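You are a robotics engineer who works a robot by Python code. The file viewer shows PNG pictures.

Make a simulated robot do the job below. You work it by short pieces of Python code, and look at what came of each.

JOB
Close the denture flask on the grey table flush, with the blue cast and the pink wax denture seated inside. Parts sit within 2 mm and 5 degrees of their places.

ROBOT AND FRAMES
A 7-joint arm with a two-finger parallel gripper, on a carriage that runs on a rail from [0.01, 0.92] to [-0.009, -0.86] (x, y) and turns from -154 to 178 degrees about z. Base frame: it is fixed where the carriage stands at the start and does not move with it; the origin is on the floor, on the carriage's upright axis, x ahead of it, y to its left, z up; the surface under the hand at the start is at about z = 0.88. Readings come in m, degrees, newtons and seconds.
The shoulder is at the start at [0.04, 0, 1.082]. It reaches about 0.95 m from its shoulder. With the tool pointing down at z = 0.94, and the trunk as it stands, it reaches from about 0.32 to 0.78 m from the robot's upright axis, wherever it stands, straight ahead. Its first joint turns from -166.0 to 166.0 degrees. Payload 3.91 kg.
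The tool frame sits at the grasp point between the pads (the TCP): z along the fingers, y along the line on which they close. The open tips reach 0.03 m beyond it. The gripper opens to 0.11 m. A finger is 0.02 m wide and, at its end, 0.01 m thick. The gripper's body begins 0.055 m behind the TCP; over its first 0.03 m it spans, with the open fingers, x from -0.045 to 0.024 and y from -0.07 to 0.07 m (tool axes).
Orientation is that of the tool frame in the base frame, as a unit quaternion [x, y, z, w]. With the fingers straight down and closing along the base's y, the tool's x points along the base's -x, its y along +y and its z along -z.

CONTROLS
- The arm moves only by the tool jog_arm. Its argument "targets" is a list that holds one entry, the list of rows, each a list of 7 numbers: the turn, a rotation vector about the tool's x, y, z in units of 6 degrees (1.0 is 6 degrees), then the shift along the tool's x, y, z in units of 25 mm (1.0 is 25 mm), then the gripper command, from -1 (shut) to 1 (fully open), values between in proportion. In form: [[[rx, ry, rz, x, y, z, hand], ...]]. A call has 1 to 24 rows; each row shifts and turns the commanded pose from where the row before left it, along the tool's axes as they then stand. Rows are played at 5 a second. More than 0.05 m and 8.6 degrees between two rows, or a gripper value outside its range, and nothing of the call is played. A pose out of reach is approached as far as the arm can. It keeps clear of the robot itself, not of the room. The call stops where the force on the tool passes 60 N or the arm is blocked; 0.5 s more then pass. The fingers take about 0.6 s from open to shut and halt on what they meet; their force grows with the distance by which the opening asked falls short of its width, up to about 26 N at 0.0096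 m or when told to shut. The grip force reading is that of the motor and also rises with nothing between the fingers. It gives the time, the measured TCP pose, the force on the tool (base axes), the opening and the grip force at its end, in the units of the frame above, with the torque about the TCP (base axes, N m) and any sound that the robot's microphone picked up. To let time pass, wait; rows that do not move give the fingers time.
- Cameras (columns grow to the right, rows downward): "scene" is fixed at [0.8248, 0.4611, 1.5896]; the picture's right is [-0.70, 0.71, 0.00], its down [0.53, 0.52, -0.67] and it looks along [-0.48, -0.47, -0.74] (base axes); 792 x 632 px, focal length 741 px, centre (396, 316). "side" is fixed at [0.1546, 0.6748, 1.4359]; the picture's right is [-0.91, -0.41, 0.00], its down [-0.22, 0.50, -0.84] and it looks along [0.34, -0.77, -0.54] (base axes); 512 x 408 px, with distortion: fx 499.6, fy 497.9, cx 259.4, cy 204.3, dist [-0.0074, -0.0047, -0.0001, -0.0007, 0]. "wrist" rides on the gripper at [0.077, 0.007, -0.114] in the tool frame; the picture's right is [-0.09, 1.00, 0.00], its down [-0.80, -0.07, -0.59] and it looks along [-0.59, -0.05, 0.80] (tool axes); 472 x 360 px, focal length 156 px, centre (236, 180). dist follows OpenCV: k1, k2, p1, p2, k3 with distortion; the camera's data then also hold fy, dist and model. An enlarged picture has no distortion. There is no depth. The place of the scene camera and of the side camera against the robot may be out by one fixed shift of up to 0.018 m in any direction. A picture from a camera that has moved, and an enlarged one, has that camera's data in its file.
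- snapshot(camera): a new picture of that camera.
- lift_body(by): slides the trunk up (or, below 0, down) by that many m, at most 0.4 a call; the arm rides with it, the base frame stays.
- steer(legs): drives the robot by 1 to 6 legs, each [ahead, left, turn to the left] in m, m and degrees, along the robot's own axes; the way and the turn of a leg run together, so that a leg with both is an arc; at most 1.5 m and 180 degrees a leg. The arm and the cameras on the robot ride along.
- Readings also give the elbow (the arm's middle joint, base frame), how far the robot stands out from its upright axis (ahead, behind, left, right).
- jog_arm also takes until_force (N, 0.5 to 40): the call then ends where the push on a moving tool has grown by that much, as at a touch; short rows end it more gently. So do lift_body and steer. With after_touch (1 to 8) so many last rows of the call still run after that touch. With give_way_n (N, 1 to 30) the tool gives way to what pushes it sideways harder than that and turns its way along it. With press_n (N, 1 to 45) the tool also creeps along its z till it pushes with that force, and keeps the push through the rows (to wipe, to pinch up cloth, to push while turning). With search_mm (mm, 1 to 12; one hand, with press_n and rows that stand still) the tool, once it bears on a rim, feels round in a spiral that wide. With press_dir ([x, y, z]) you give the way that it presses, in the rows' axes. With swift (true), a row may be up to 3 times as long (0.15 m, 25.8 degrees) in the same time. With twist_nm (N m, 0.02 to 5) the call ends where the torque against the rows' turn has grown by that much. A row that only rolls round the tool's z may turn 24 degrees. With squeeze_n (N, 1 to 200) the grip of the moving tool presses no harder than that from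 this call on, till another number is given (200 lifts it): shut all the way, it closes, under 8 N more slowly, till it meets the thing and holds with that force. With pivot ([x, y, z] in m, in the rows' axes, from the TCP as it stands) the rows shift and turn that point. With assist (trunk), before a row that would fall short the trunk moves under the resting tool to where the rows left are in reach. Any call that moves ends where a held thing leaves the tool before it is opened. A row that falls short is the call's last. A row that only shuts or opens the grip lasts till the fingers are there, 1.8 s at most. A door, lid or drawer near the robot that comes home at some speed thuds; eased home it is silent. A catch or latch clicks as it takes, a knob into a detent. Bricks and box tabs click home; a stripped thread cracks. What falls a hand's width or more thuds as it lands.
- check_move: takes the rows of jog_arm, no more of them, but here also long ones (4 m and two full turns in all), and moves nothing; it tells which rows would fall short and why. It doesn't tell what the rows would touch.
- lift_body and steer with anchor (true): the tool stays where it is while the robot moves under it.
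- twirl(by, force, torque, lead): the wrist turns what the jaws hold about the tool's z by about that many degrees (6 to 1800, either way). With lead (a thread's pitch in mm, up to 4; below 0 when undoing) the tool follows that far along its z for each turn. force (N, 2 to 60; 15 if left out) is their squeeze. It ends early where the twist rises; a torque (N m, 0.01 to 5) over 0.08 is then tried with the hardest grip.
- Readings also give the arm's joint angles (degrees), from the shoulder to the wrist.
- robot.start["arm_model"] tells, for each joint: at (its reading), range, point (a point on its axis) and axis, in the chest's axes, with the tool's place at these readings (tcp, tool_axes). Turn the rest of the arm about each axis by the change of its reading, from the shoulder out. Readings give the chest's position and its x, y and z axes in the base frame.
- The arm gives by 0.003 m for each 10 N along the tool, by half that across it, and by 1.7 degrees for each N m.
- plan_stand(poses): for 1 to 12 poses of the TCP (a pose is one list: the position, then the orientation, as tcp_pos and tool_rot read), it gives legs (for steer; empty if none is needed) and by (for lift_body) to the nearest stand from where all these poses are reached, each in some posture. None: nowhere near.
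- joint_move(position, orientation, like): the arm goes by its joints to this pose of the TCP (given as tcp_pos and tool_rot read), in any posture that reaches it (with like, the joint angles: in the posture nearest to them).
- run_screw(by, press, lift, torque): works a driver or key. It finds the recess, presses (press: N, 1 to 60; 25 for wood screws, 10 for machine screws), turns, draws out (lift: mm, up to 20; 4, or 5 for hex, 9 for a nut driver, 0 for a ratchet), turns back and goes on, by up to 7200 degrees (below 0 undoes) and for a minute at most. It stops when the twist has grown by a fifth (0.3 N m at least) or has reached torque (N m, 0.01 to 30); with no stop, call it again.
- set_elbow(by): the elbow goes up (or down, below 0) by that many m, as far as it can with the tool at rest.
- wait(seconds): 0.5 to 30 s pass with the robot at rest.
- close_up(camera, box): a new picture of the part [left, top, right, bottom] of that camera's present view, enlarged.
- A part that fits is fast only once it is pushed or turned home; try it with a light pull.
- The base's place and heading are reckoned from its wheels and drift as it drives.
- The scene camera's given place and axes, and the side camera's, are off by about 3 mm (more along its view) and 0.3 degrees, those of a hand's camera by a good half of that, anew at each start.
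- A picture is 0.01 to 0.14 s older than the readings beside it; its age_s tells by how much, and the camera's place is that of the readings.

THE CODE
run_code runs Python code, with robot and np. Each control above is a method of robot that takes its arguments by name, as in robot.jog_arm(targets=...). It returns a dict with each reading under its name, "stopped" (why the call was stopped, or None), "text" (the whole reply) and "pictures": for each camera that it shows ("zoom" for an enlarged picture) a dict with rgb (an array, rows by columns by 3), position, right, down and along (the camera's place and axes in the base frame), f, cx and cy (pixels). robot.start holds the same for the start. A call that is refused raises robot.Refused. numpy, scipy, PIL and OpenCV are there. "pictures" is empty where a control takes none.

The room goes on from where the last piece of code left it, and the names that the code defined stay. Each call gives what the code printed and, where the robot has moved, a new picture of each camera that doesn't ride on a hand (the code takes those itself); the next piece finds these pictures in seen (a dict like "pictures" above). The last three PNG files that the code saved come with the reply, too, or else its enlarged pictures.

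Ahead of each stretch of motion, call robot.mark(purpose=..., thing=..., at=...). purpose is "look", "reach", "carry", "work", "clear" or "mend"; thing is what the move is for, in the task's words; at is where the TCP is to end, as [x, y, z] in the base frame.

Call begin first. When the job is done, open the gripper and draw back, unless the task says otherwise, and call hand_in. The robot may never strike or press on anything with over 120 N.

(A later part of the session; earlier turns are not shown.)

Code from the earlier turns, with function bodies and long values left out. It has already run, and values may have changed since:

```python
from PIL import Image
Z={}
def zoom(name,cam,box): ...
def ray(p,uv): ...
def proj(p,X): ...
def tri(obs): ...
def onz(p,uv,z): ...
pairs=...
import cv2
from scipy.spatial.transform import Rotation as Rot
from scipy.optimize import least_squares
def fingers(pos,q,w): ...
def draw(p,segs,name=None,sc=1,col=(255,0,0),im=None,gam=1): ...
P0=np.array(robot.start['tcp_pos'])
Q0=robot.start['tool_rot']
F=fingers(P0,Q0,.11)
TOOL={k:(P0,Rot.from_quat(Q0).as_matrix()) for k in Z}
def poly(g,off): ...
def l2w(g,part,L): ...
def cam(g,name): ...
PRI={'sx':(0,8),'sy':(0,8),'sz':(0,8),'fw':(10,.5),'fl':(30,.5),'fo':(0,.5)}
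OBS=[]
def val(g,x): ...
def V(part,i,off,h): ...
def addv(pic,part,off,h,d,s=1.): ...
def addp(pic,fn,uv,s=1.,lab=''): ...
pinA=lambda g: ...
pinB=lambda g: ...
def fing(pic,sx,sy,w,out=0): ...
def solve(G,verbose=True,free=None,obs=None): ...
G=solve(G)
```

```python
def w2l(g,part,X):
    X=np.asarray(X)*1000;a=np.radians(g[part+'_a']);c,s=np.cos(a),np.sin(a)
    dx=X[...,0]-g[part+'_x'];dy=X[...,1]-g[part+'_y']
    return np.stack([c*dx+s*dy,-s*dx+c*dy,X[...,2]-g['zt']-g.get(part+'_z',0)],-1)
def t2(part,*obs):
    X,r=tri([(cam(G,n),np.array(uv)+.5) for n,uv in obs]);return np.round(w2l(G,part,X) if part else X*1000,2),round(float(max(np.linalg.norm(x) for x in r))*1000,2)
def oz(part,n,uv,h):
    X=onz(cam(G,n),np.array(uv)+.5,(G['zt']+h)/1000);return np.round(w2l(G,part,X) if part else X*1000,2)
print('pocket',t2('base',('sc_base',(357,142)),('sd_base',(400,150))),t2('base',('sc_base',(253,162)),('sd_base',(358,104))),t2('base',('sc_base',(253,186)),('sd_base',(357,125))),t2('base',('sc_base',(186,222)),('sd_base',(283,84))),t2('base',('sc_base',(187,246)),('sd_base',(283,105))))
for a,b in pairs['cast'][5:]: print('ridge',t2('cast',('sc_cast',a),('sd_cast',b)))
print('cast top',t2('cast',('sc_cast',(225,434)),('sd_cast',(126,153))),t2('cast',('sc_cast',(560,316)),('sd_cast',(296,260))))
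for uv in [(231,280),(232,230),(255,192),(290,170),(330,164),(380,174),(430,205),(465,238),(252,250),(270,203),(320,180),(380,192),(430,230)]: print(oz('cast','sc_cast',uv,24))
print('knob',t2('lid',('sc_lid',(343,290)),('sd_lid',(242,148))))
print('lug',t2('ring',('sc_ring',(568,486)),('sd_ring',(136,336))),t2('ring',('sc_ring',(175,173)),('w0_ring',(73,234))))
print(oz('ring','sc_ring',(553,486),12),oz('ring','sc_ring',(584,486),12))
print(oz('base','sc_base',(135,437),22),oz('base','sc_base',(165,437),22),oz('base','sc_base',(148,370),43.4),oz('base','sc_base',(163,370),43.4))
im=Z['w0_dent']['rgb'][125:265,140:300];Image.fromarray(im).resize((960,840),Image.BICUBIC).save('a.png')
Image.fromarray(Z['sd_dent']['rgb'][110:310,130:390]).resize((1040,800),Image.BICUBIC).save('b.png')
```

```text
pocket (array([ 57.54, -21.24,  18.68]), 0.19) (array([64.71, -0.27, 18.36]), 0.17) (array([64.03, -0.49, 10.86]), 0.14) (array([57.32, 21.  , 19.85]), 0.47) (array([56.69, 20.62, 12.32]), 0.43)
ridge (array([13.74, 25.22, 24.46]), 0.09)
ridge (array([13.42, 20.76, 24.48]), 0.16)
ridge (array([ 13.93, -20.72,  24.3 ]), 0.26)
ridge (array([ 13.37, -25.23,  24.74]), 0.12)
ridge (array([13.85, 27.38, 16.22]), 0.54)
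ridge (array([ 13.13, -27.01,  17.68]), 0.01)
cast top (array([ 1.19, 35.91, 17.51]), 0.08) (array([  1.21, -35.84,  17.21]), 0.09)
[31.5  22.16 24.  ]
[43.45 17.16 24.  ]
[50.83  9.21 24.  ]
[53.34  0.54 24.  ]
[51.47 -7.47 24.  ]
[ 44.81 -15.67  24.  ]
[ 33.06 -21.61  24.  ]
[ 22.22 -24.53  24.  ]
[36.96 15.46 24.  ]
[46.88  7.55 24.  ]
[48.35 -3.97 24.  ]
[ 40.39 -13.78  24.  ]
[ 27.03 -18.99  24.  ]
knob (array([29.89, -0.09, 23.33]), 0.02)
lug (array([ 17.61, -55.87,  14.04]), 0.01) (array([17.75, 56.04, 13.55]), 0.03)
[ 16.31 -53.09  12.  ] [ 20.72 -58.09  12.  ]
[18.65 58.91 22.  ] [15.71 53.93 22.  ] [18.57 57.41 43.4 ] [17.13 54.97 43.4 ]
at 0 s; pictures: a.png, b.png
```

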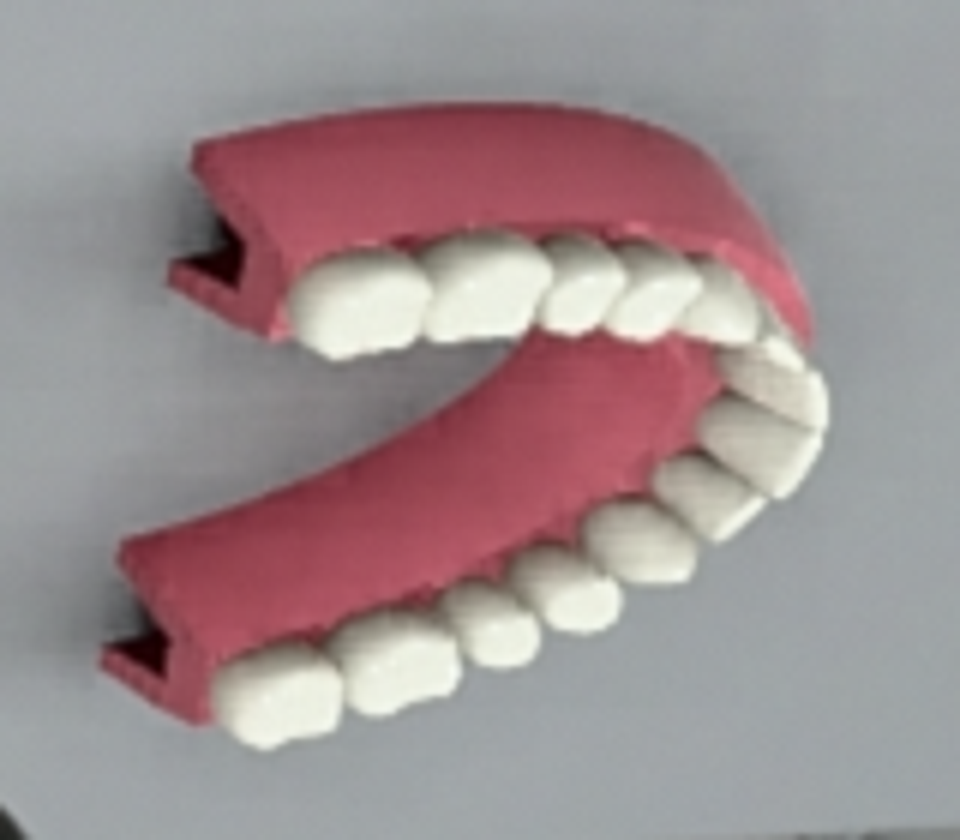

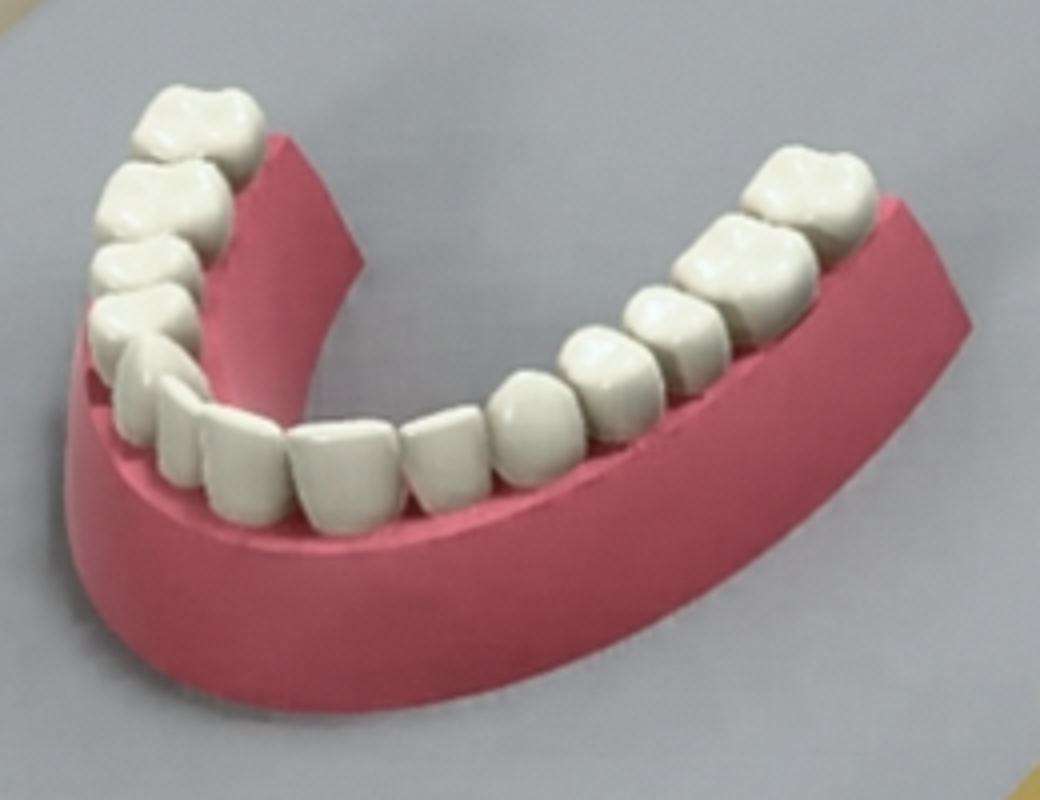

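```python
def Ryaw(y): return Rot.from_euler('z',y,degrees=True)*Rot.from_quat([0,1,0,0])
S=dict(robot.start);HAND=1.0
def hand_of(w): return float(np.clip(2*w/0.11-1,-1,1))
def yaw_of(q):
    M=Rot.from_quat(q).as_matrix();return np.degrees(np.arctan2(-M[0,1],M[1,1]))
def rep(r):
    global S;S=r
    M=Rot.from_quat(r['tool_rot']).as_matrix()
    print('t',r['t'],'pos',np.array(r['tcp_pos'])*1000,'yaw %.2f'%yaw_of(r['tool_rot']),'tilt',np.round(np.degrees(M[:2,2]),2),'F',r['ft_force'],'T',r['torque'],'w',r['grip_width'],'gf',r['grip_force'],'stop',r['stopped'])
    return r
def rows_for(poses,p=None,R=None):
    p=np.array(S['tcp_pos']) if p is None else p;R=Rot.from_quat(S['tool_rot']) if R is None else R;rows=[]
    for q,Rq,h in poses:
        rows.append([*map(float,np.degrees((R.inv()*Rq).as_rotvec())/6),*map(float,R.inv().apply(q-p)/.025),float(h)]);p,R=np.array(q),Rq
    return rows
def path(ctrl,yaw,n,hand=None,yspan=(0,1),hspan=(0,1),y0=None,acc=.3):
    from scipy.interpolate import BSpline
    C=np.array([S['tcp_pos'],*ctrl],float);k=min(len(C)-1,2)
    t=np.r_[[0]*k,np.linspace(0,1,len(C)-k+1),[1]*k];X=BSpline(t,C,k)(np.linspace(0,1,600))
    L=np.r_[0,np.cumsum(np.linalg.norm(np.diff(X,axis=0),axis=1))]+np.linspace(0,1e-9,600)
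    def ease(x,a):
        x=np.clip(x,0,1);v=1/(1-a)
        return v*x*x/(2*a) if x<a else (1-v*(1-x)**2/(2*a) if x>1-a else v*(x-a/2))
    y0=yaw_of(S['tool_rot']) if y0 is None else y0;h1=HAND if hand is None else hand;out=[]
    for i in range(1,n+1):
        x=i/n;s=ease(x,acc)*L[-1]
        q=np.array([np.interp(s,L,X[:,j]) for j in range(3)])
        out.append((q,Ryaw(y0+(yaw-y0)*ease((x-yspan[0])/(yspan[1]-yspan[0]),.12)),HAND+(h1-HAND)*np.clip((x-hspan[0])/(hspan[1]-hspan[0]),0,1)))
    return out
def play(poses,**kw):
    global HAND
    rows=rows_for(poses);r=robot.jog_arm(targets=[rows],**kw);HAND=rows[-1][6];return rep(r)
def chk(poses):
    rows=np.array(rows_for(poses));print('max turn',np.linalg.norm(rows[:,:3],axis=1).max()*6,'max step',np.linalg.norm(rows[:,3:6],axis=1).max()*25)
    print(robot.check_move(targets=[rows.tolist()])['text'])
gc=l2w(G,'cast',[25,0,11+30]);yc=G['cast_a']+180
pre=gc+[0,0,.045]
ps=path([[gc[0],gc[1],1.09],pre],yc,12,hand_of(.096),yspan=(0,.92))
chk(ps)
robot.mark(purpose='reach',thing='blue cast',at=gc.tolist())
r=play(ps);print(pre,yc);print(r['text'])
```

```text
max turn 7.147691124726535 max step 38.42130788241388
every row is in reach
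t 2.8 pos [450.2  22.7 965.4] yaw 69.54 tilt [0.15 0.38] F [0.1, -0.4, 0.1] T [0.0, -0.04, 0.02] w 0.0969 gf 0.0 stop None
[0.4503 0.024  0.9663] 69.44124881494308
t: 2.8
tcp_pos: [0.4502, 0.0227, 0.9654]
tool_rot: [-0.57, 0.821, 0.002, 0.003]
ft_force: [0.1, -0.4, 0.1]
torque: [0.0, -0.04, 0.02]
grip_width: 0.0969
grip_force: 0.0
joint angles: [10.5, 19.4, 15.5, 122.8, -7.7, 38.7, -59.4]
elbow: [0.1996, -0.018, 1.4276]
joints allow a turn about the tool's z of: [300.0, -160.0]
trunk travel left (down, up): [-0.527, 0.063]
robot x, y, heading: [-0.0057, 0.0029, -0.4]
stands out: [0.514, 0.209, 1.131, 1.072]
chest position: [0.0001, -0.0006, 1.082]
chest axes: [[1.0, 0.0, -0.0001], [0.0, 1.0, 0.0], [0.0001, 0.0, 1.0]]
at 3 s; pictures: scene, side
```

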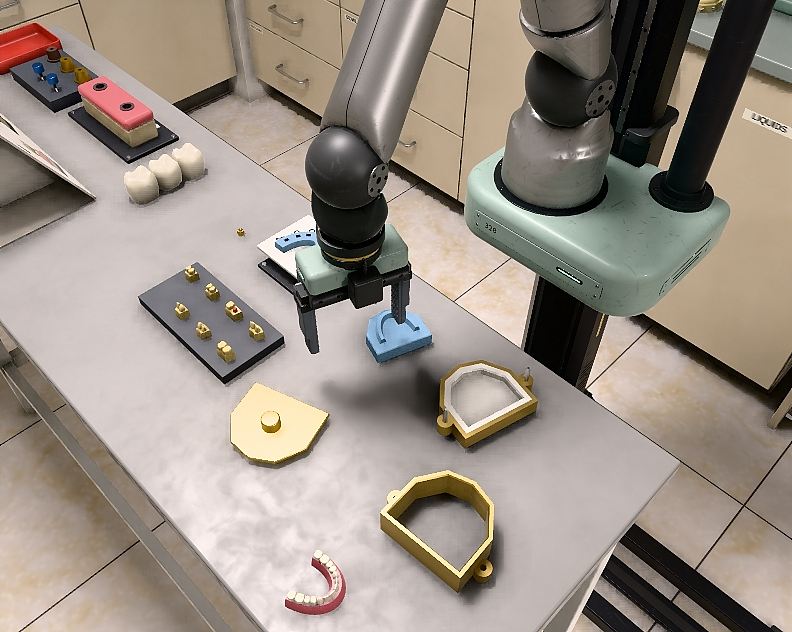

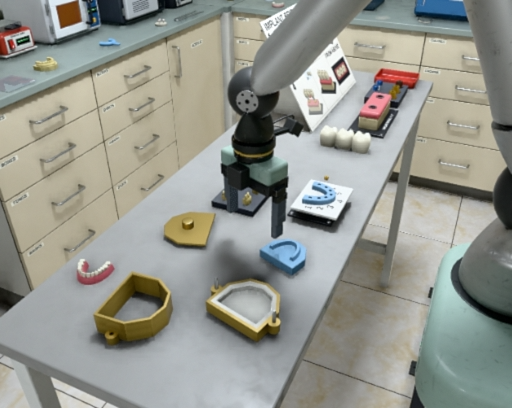

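```python
def zoom(name,cam_,box):
    r=robot.close_up(camera=cam_,box=[int(x) for x in box]);p=r['pictures']['zoom'];Z[name]=p
    TOOL[name]=(np.array(S['tcp_pos']),Rot.from_quat(S['tool_rot']).as_matrix())
    Image.fromarray(p['rgb']).save(name+'.png');return p
def snap(name,cam_='wrist',sc=2):
    p=robot.snapshot(camera=cam_)['pictures'][cam_];Z[name]=p
    TOOL[name]=(np.array(S['tcp_pos']),Rot.from_quat(S['tool_rot']).as_matrix())
    h,w=p['rgb'].shape[:2];Image.fromarray(p['rgb']).resize((w*sc,h*sc),Image.BICUBIC).save(name+'.png');return p
snap('w1')
zoom('sc1_cast','scene',[333,280,465,385])
zoom('sd1_cast','side',[240,215,326,283])
```

```text
at 3 s; pictures: w1.png, sc1_cast.png, sd1_cast.png
```

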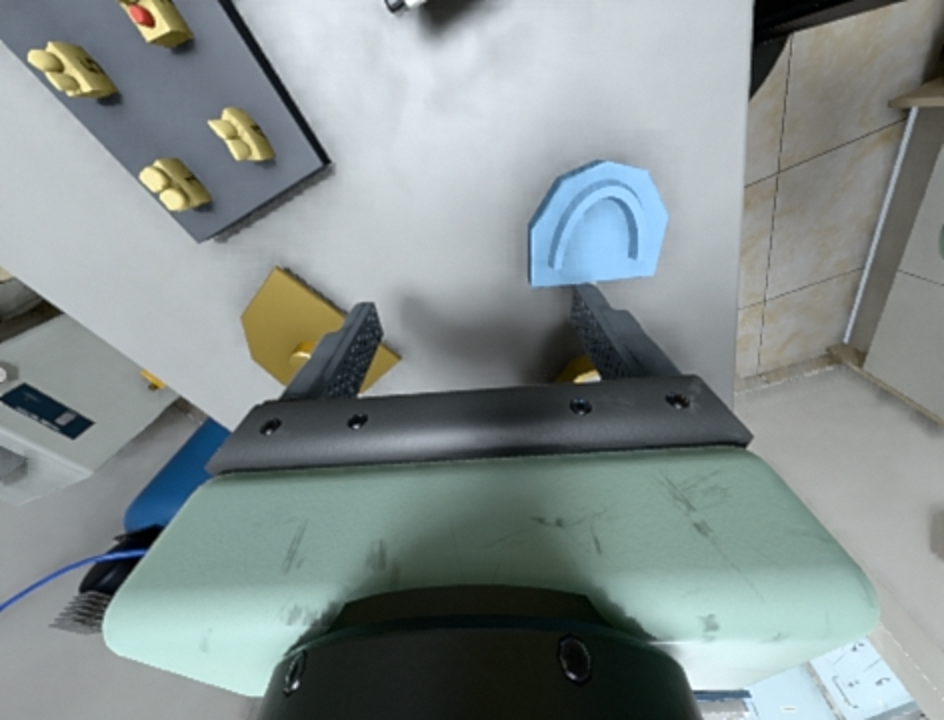

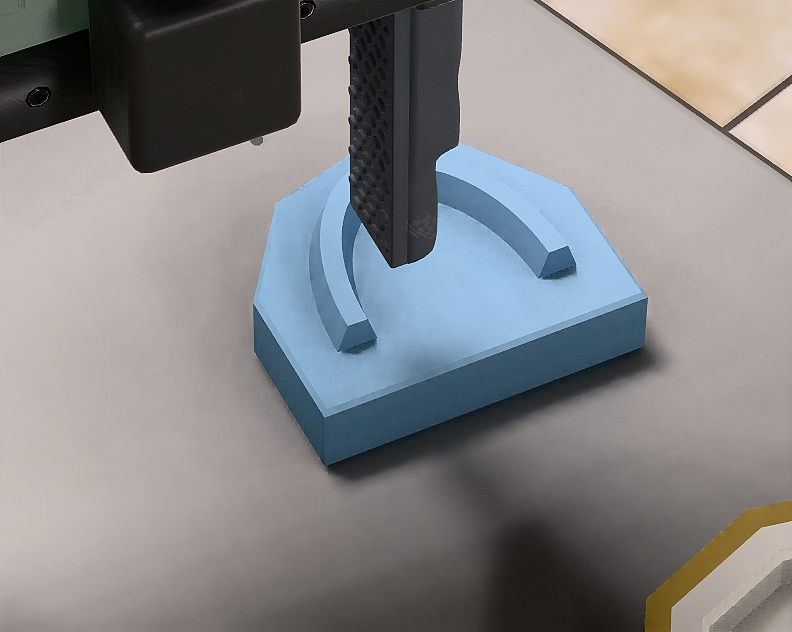

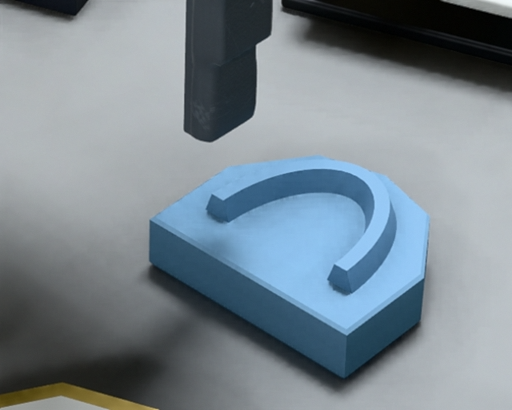

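```python
zoom('w1_cast','wrist',[250,74,350,150])
Image.fromarray(Z['w1_cast']['rgb']).resize((944,720),Image.BICUBIC).save('a.png')
zoom('sc1_grip','scene',[290,260,422,365])
zoom('sd1_grip','side',[212,175,298,243])
F=fingers(np.array(S['tcp_pos']),S['tool_rot'],S['grip_width'])
Image.fromarray(Z['w1_cast']['rgb']).resize((944,720),Image.BICUBIC).save('a.png')
draw(cam(G,'sc1_grip'),F,'b.png',1.5,gam=.6);draw(cam(G,'sd1_grip'),F,'c.png',2,gam=.6)
```

```text
at 3 s; pictures: a.png, b.png, c.png
```

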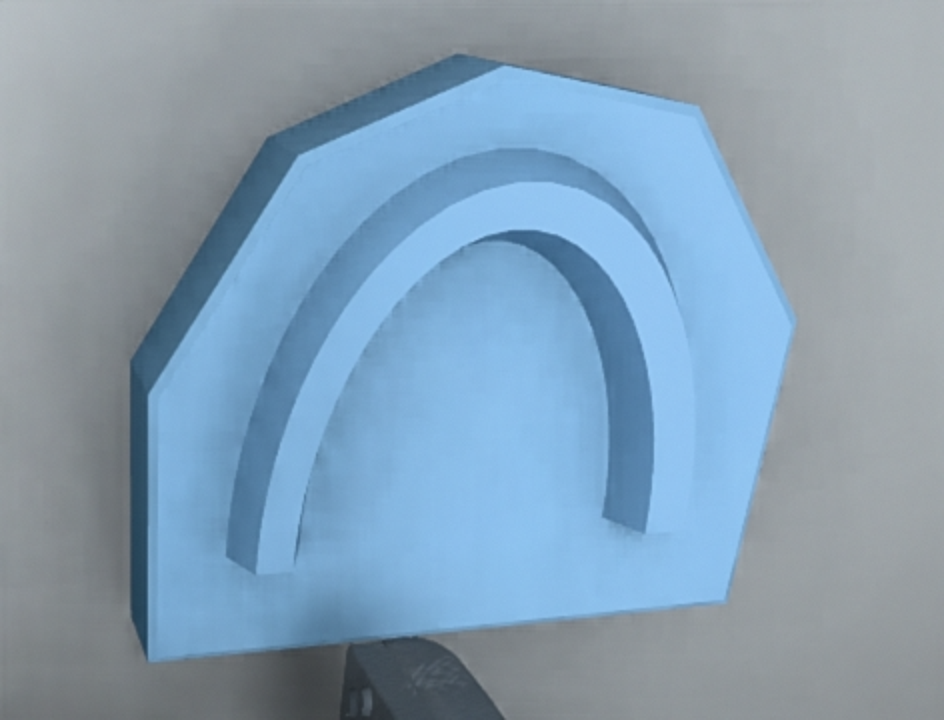

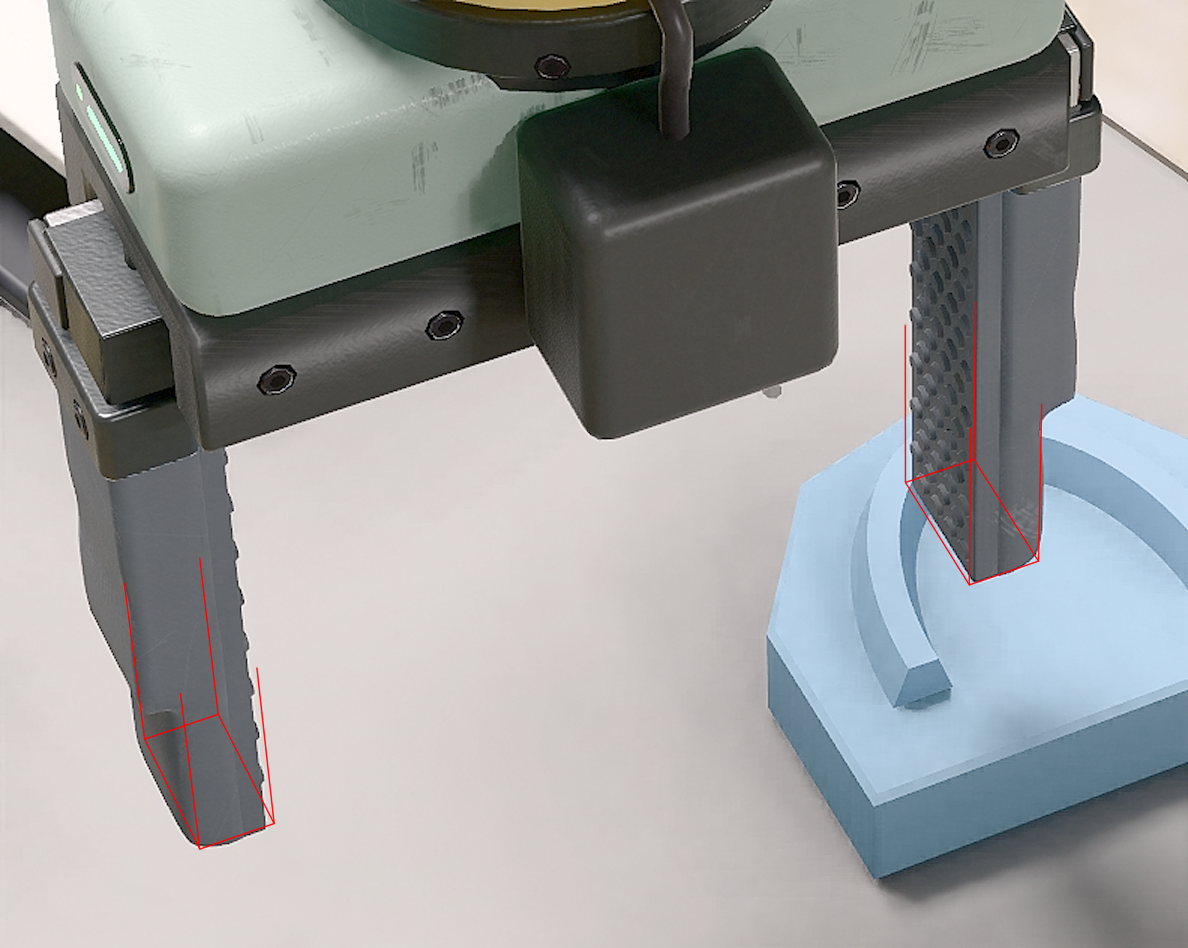

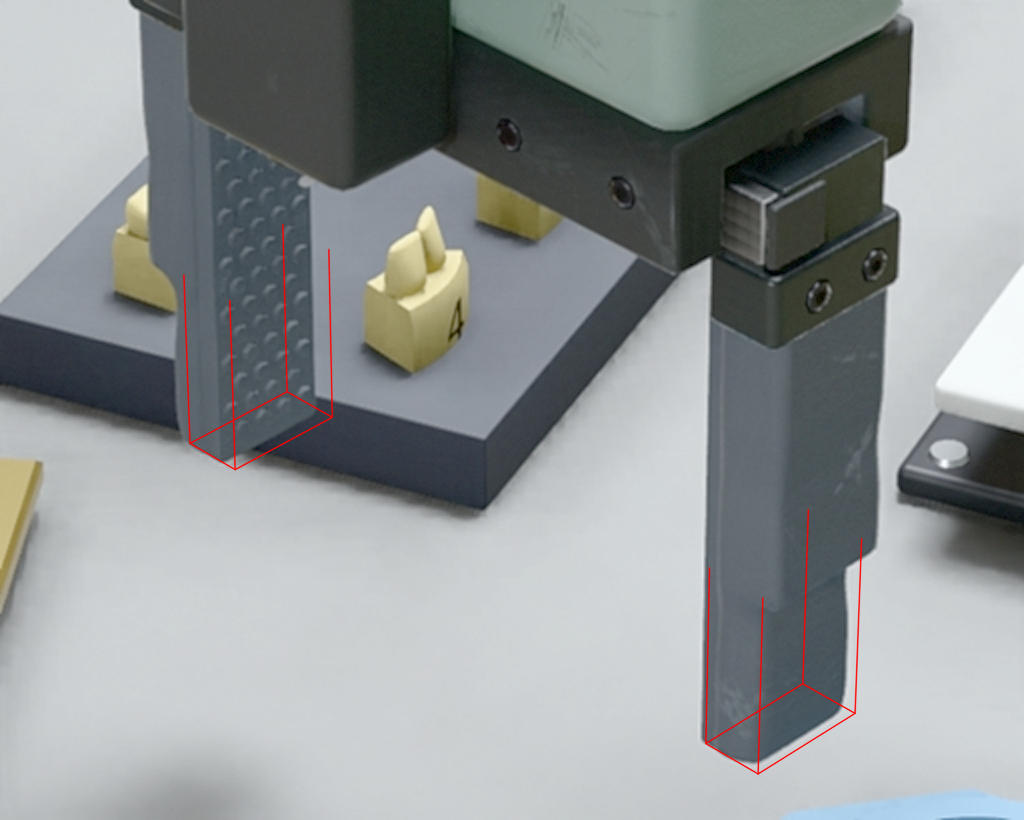

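```python
G.update(c1_x=400,c1_y=50,c1_a=-110,kx=20,ky1=26,ky2=48,kz=-62)
def scr(pic,sx,i):
    return lambda g:TOOL[pic][0]+TOOL[pic][1]@np.array([sx*g['kx'],np.sign(i)*g['ky%d'%abs(i)],g['kz']])/1000
def un(uv,k): return ((np.array(uv)+.5)/k-.5)
for i,uv in {-2:(277,380),-1:(444,326),1:(845,194),2:(1001,144)}.items(): addp('sc1_grip',scr('sc1_grip',-1,i),un(uv,1.5),1.5,'scr')
for i,uv in {1:(509,134),2:(621,192)}.items(): addp('sd1_grip',scr('sd1_grip',-1,i),un(uv,2),1,'scr')
for i,uv in {1:(332,206),2:(389,239)}.items(): addp('sc_grip',scr('sc_grip',-1,i),uv,1.5,'scr')
for i,uv in {2:(566,341),1:(592,316),-1:(654,262),-2:(678,240)}.items(): addp('sd_grip',scr('sd_grip',1,i),un(uv,2),1,'scr')
for (sx,sy),uv in {(-1,-1):(266,827),(-1,1):(974,584),(1,1):(912,486)}.items(): addp('sc1_grip',fing('sc1_grip',sx,sy,96.9),un(uv,1.5),2,'f')
for (sx,sy),uv in {(-1,-1):(222,463),(1,-1):(316,414),(-1,1):(702,741)}.items(): addp('sd1_grip',fing('sd1_grip',sx,sy,96.9),un(uv,2),1.5,'f')
addv('sc1_cast','c1',0,'hc',{0:(324,417),6:(648,297),1:(253,303)});addv('sc1_cast','c1',0,'hc0',{0:(327,466),6:(645,346),1:(255,351)})
addv('sd1_cast','c1',0,'hc',{0:(149,220),6:(346,335),5:(424,278),4:(430,217)});addv('sd1_cast','c1',0,'hc0',{0:(149,263),6:(344,379),5:(420,321)})
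addv('w1_cast','c1',0,'hc',{i:un(uv,2) for i,uv in {0:(148,662),1:(148,394),2:(298,155),3:(503,65),4:(699,105),5:(796,321),6:(727,602)}.items()})
addv('w1_cast','c1',0,'hc0',{i:un(uv,2) for i,uv in {0:(132,618),1:(131,361),2:(269,137),3:(458,53)}.items()})
G=solve(G)
# have the others moved?
for k,box in dict(base=[422,345,554,455],ring=[365,460,525,600],lid=[213,370,345,475],dent=[250,526,382,631]).items():
    p=robot.close_up(camera='scene',box=box)['pictures']['zoom']
    f=lambda a:(a[...,0].astype(np.float32)-a[...,2])/(a.astype(np.float32).sum(2)+30)
    print(k,cv2.phaseCorrelate(f(p['rgb']),f(Z['sc_'+k]['rgb'])))
for uv in [(257,573),(270,480),(300,385),(350,295),(420,225),(480,192),(540,181),(600,199),(650,250)]: print(oz('c1','w1_cast',un(uv,2),24.4))
for uv in [(295,571),(305,490),(335,395),(380,318),(440,258),(500,231),(560,237),(610,282),(645,360),(653,450),(646,533)]: print(oz('c1','w1_cast',un(uv,2),24.4))
```

```text
rms 0.8994436940360713
W=36.90±0.05; L1=33.96±0.08; L2=56.89±0.11; W2=21.01±0.06; L3=62.96±0.12; zt=878.34±0.59; sx=-3.87±1.72; sy=-10.34±1.93; sz=-2.44±2.08; base_x=399.61±0.19; base_y=194.98±0.25; base_a=-104.37±0.06; cast_x=458.10±0.15; cast_y=46.13±0.18; cast_a=-110.43±0.11; ring_x=566.10±0.24; ring_y=246.10±0.30; ring_a=183.63±0.08; lid_x=556.49±0.20; lid_y=16.21±0.28; lid_a=18.24±0.10; oo=13.00±0.05; oi=8.05±0.08; op=1.93±0.11; hb=21.82±0.21; hb0=1.68±0.26; hc=17.03±0.25; hc0=1.49±0.27; hr=35.52±0.18; hl=9.96±0.37; ol=12.15±0.09; pu=17.97±0.19; pv=56.16±0.14; hp=43.73±0.31; fw=9.70±0.14; fl=30.07±0.49; fo=0.59±0.15; sc_tx=-0.22±1.70; sc_rx=0.08±0.06; sc_ty=-0.97±1.55; sc_ry=-0.02±0.06; sc_tz=1.67±2.23; sc_rz=-0.51±0.04; sd_tx=-0.40±1.65; sd_rx=-0.04±0.06; sd_ty=0.49±1.60; sd_ry=-0.14±0.07; sd_tz=0.55±2.19; sd_rz=-0.16±0.04; wr_tx=-0.59±0.20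; wr_rx=0.19±0.07; wr_ty=1.85±0.41; wr_ry=-0.05±0.05; wr_tz=2.94±0.55; wr_rz=-0.13±0.05; c1_x=385.23±0.14; c1_y=55.00±0.16; c1_a=-109.16±0.10; kx=23.36±0.19; ky1=25.29±0.17; ky2=45.82±0.18; kz=-63.54±0.57
sd_base base3,oi,hb [-3.9409  0.2074]
w0_base base0,oo,hb [-2.0944  1.0314]
w0_base base5,oo,hb [ 5.0725 -0.166 ]
sc_ring ring3,oo,hr [-2.2016  0.4582]
sd_ring ring6,oo,0 [-2.0639 -0.9232]
w0_ring ring0,oo,hr [-4.1461  0.5794]
w0_ring ring1,oo,0 [ 1.4686 -2.2101]
w0_cast cast3,0,hc0 [-0.4666 -2.3606]
w0_cast cast5,0,hc0 [-3.0131 -0.2481]
sc_lid lid1,ol,hl [-1.0705 -2.1195]
sd_lid lid1,ol,hl [-2.5212 -0.2513]
base ((0.050514357448321334, 0.022939982605521436), 0.8140351569652557)
ring ((-0.014730450914214543, 0.0028960695935893455), 0.9438580728136003)
lid ((-0.01955657690160706, -0.008638512129834908), 0.9153043687045574)
dent ((0.0017957615613113376, -0.0033003283873540568), 0.988987582590431)
[13.57 25.02 24.4 ]
[24.71 24.02 24.4 ]
[35.06 21.19 24.4 ]
[43.93 16.35 24.4 ]
[50.07  9.51 24.4 ]
[52.54  3.58 24.4 ]
[52.89 -2.53 24.4 ]
[50.48 -9.09 24.4 ]
[ 44.9  -15.33  24.4 ]
[13.32 20.43 24.4 ]
[23.08 19.86 24.4 ]
[33.53 17.17 24.4 ]
[41.2  12.87 24.4 ]
[46.58  7.01 24.4 ]
[48.54  0.96 24.4 ]
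[47.25 -5.5  24.4 ]
[ 42.14 -11.64  24.4 ]
[ 33.51 -17.03  24.4 ]
[ 23.31 -19.93  24.4 ]
[ 13.43 -21.08  24.4 ]
at 3 s; pictures: 031_zoom.png, 032_zoom.png, 033_zoom.png
```

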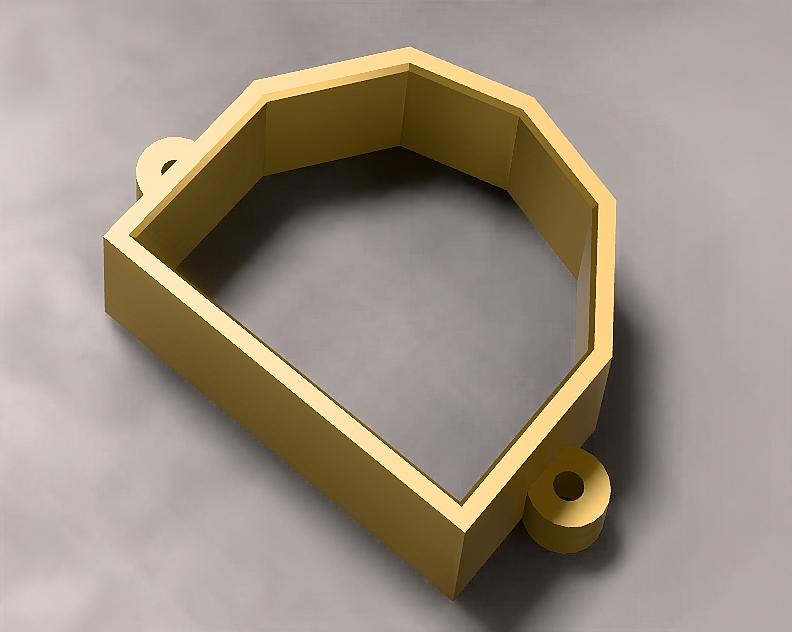

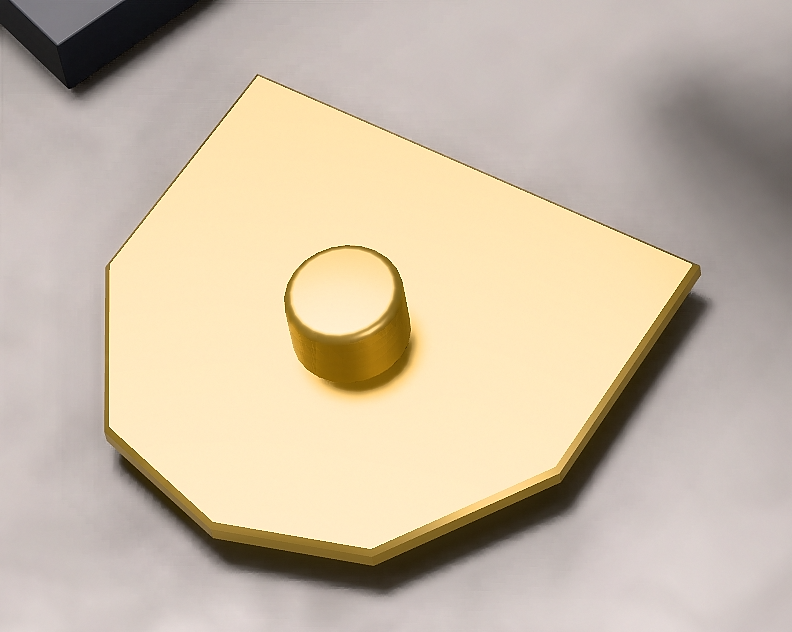

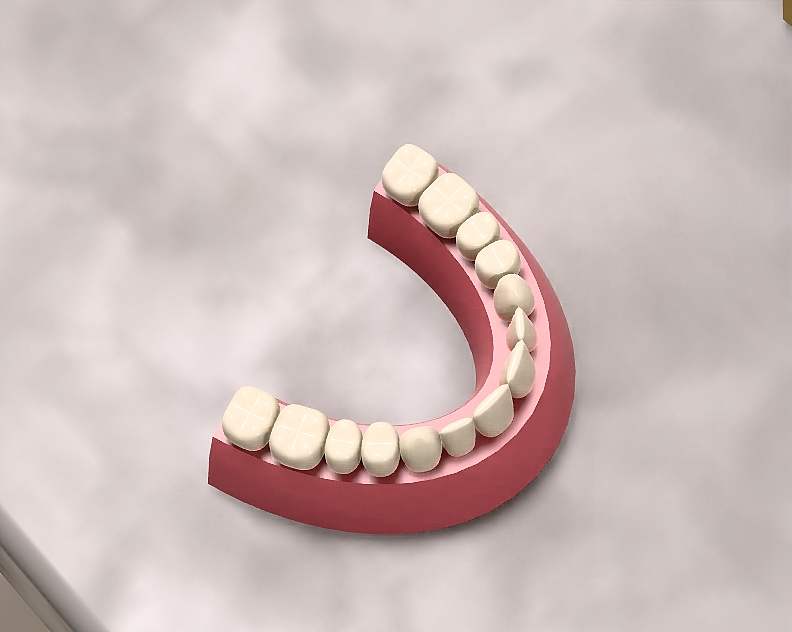

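```python
OBS=[o for o in OBS if (o[0],o[4]) not in {('sd_base','base3,oi,hb'),('w0_base','base5,oo,hb'),('w0_ring','ring0,oo,hr'),('w0_cast','cast5,0,hc0')}]
gc=l2w(G,'c1',[25,0,11.2+30]);yc=G['c1_a']+180
pre=gc+[0,0,.018]
robot.mark(purpose='reach',thing='blue cast',at=gc.tolist())
r=play(path([gc+[0.01,0,.04],pre],yc,6));print(pre,yc)
def outline(g,part,off,h0,h1):
    P=poly(g,off);s=[]
    for i in range(7):
        a,b=P[i],P[(i+1)%7]
        s+=[(l2w(g,part,[*a,h1]),l2w(g,part,[*b,h1]))]
        if h0 is not None: s+=[(l2w(g,part,[*a,h0]),l2w(g,part,[*a,h1]))]
    return s
def zat(name,X,size=None):
    c={'sc':'scene','sd':'side'}.get(name[:2],'wrist')
    Z[name]=robot.start['pictures'][c] if c!='wrist' else robot.snapshot(camera='wrist')['pictures']['wrist']
    H,W=Z[name]['rgb'].shape[:2];u,v=proj(cam(G,name),X);w=size or int(np.ceil(W/6));h=int(w*H/W)
    l=int(np.clip(u-w/2,0,W-w));t=int(np.clip(v-h/2,0,H-h));return zoom(name,c,[l,t,l+w,t+h])
def FF(): return fingers(np.array(S['tcp_pos']),S['tool_rot'],S['grip_width'])
X=l2w(G,'c1',[30,0,17])
zat('w2_cast',X,120);zat('sc2_cast',X);zat('sd2_cast',X)
o=outline(G,'c1',0,G['hc0'],G['hc'])
draw(cam(G,'w2_cast'),o+FF(),'a.png',2);draw(cam(G,'sc2_cast'),o+FF(),'b.png',1);draw(cam(G,'sd2_cast'),o+FF(),'c.png',2)
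```

```text
t 4.7 pos [377.   33.7 938.3] yaw 70.46 tilt [ 0.01 -0.41] F [0.2, -0.5, -0.4] T [-0.01, 0.0, -0.04] w 0.0969 gf 0.0 stop None
[0.377  0.0314 0.9375] 70.83937116306846
at 5 s; pictures: scene, side, a.png, b.png, c.png
```

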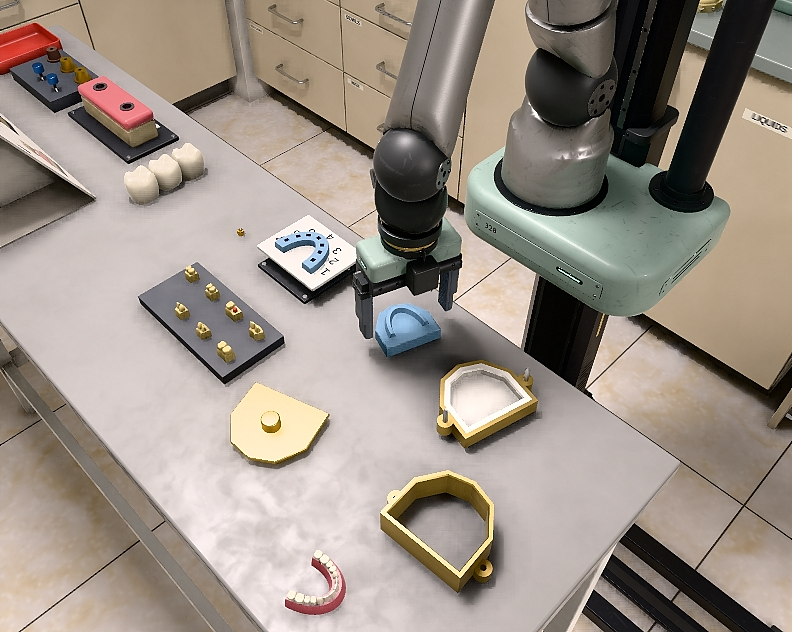

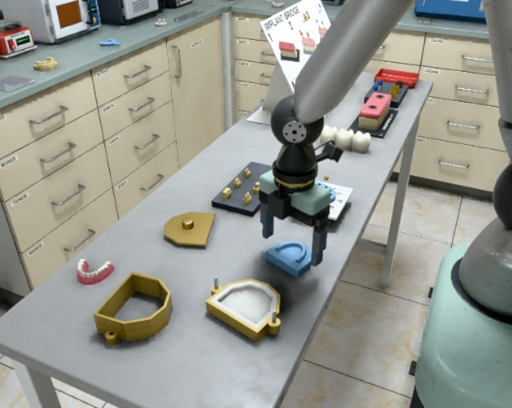

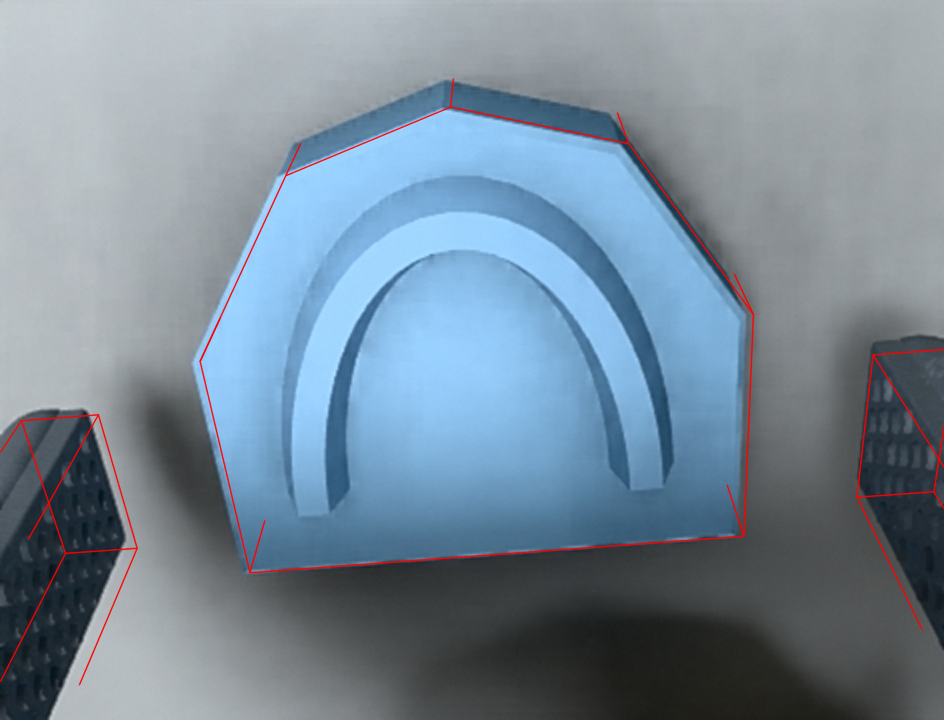

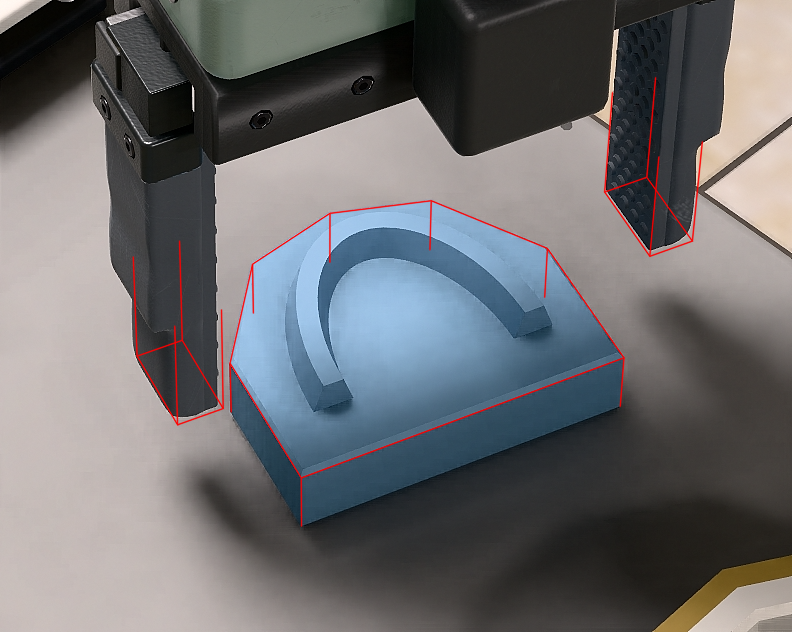

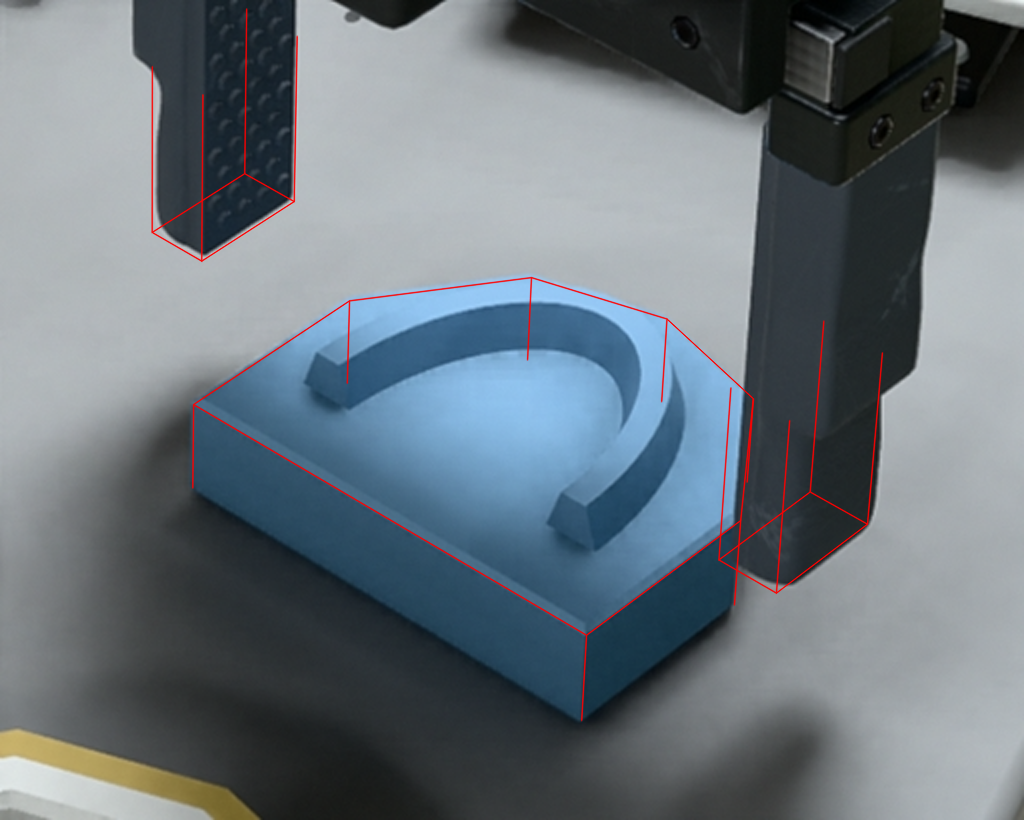

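```python
zoom('w2_sl','wrist',[118,180,197,240]);zoom('w2_sr','wrist',[275,170,354,230])
def marks(p,Xs,im,sc):
    for X in Xs:
        u=proj(p,X)*sc-.5;cv2.drawMarker(im,(int(round(u[0])),int(round(u[1]))),(255,0,0),cv2.MARKER_CROSS,7,1)
    return im
ims=[]
for n in('w2_sl','w2_sr'):
    p=cam(G,n);ims.append(marks(p,[scr(n,1,i)(G) for i in(-2,-1,1,2)],draw(p,[],sc=1.5,gam=.5),1.5))
Image.fromarray(np.hstack(ims)).save('a.png')
zat('sc2_grip',np.array(S['tcp_pos'])+[0,0,.03]);zat('sd2_grip',np.array(S['tcp_pos'])+[0,0,.025],104)
draw(Z['sc2_grip'],[],'b.png',1.5,gam=.6);draw(Z['sd2_grip'],[],'c.png',2,gam=.6);Image.fromarray(np.hstack(ims)).save('a.png')
```

```text
at 5 s; pictures: b.png, c.png, a.png
```

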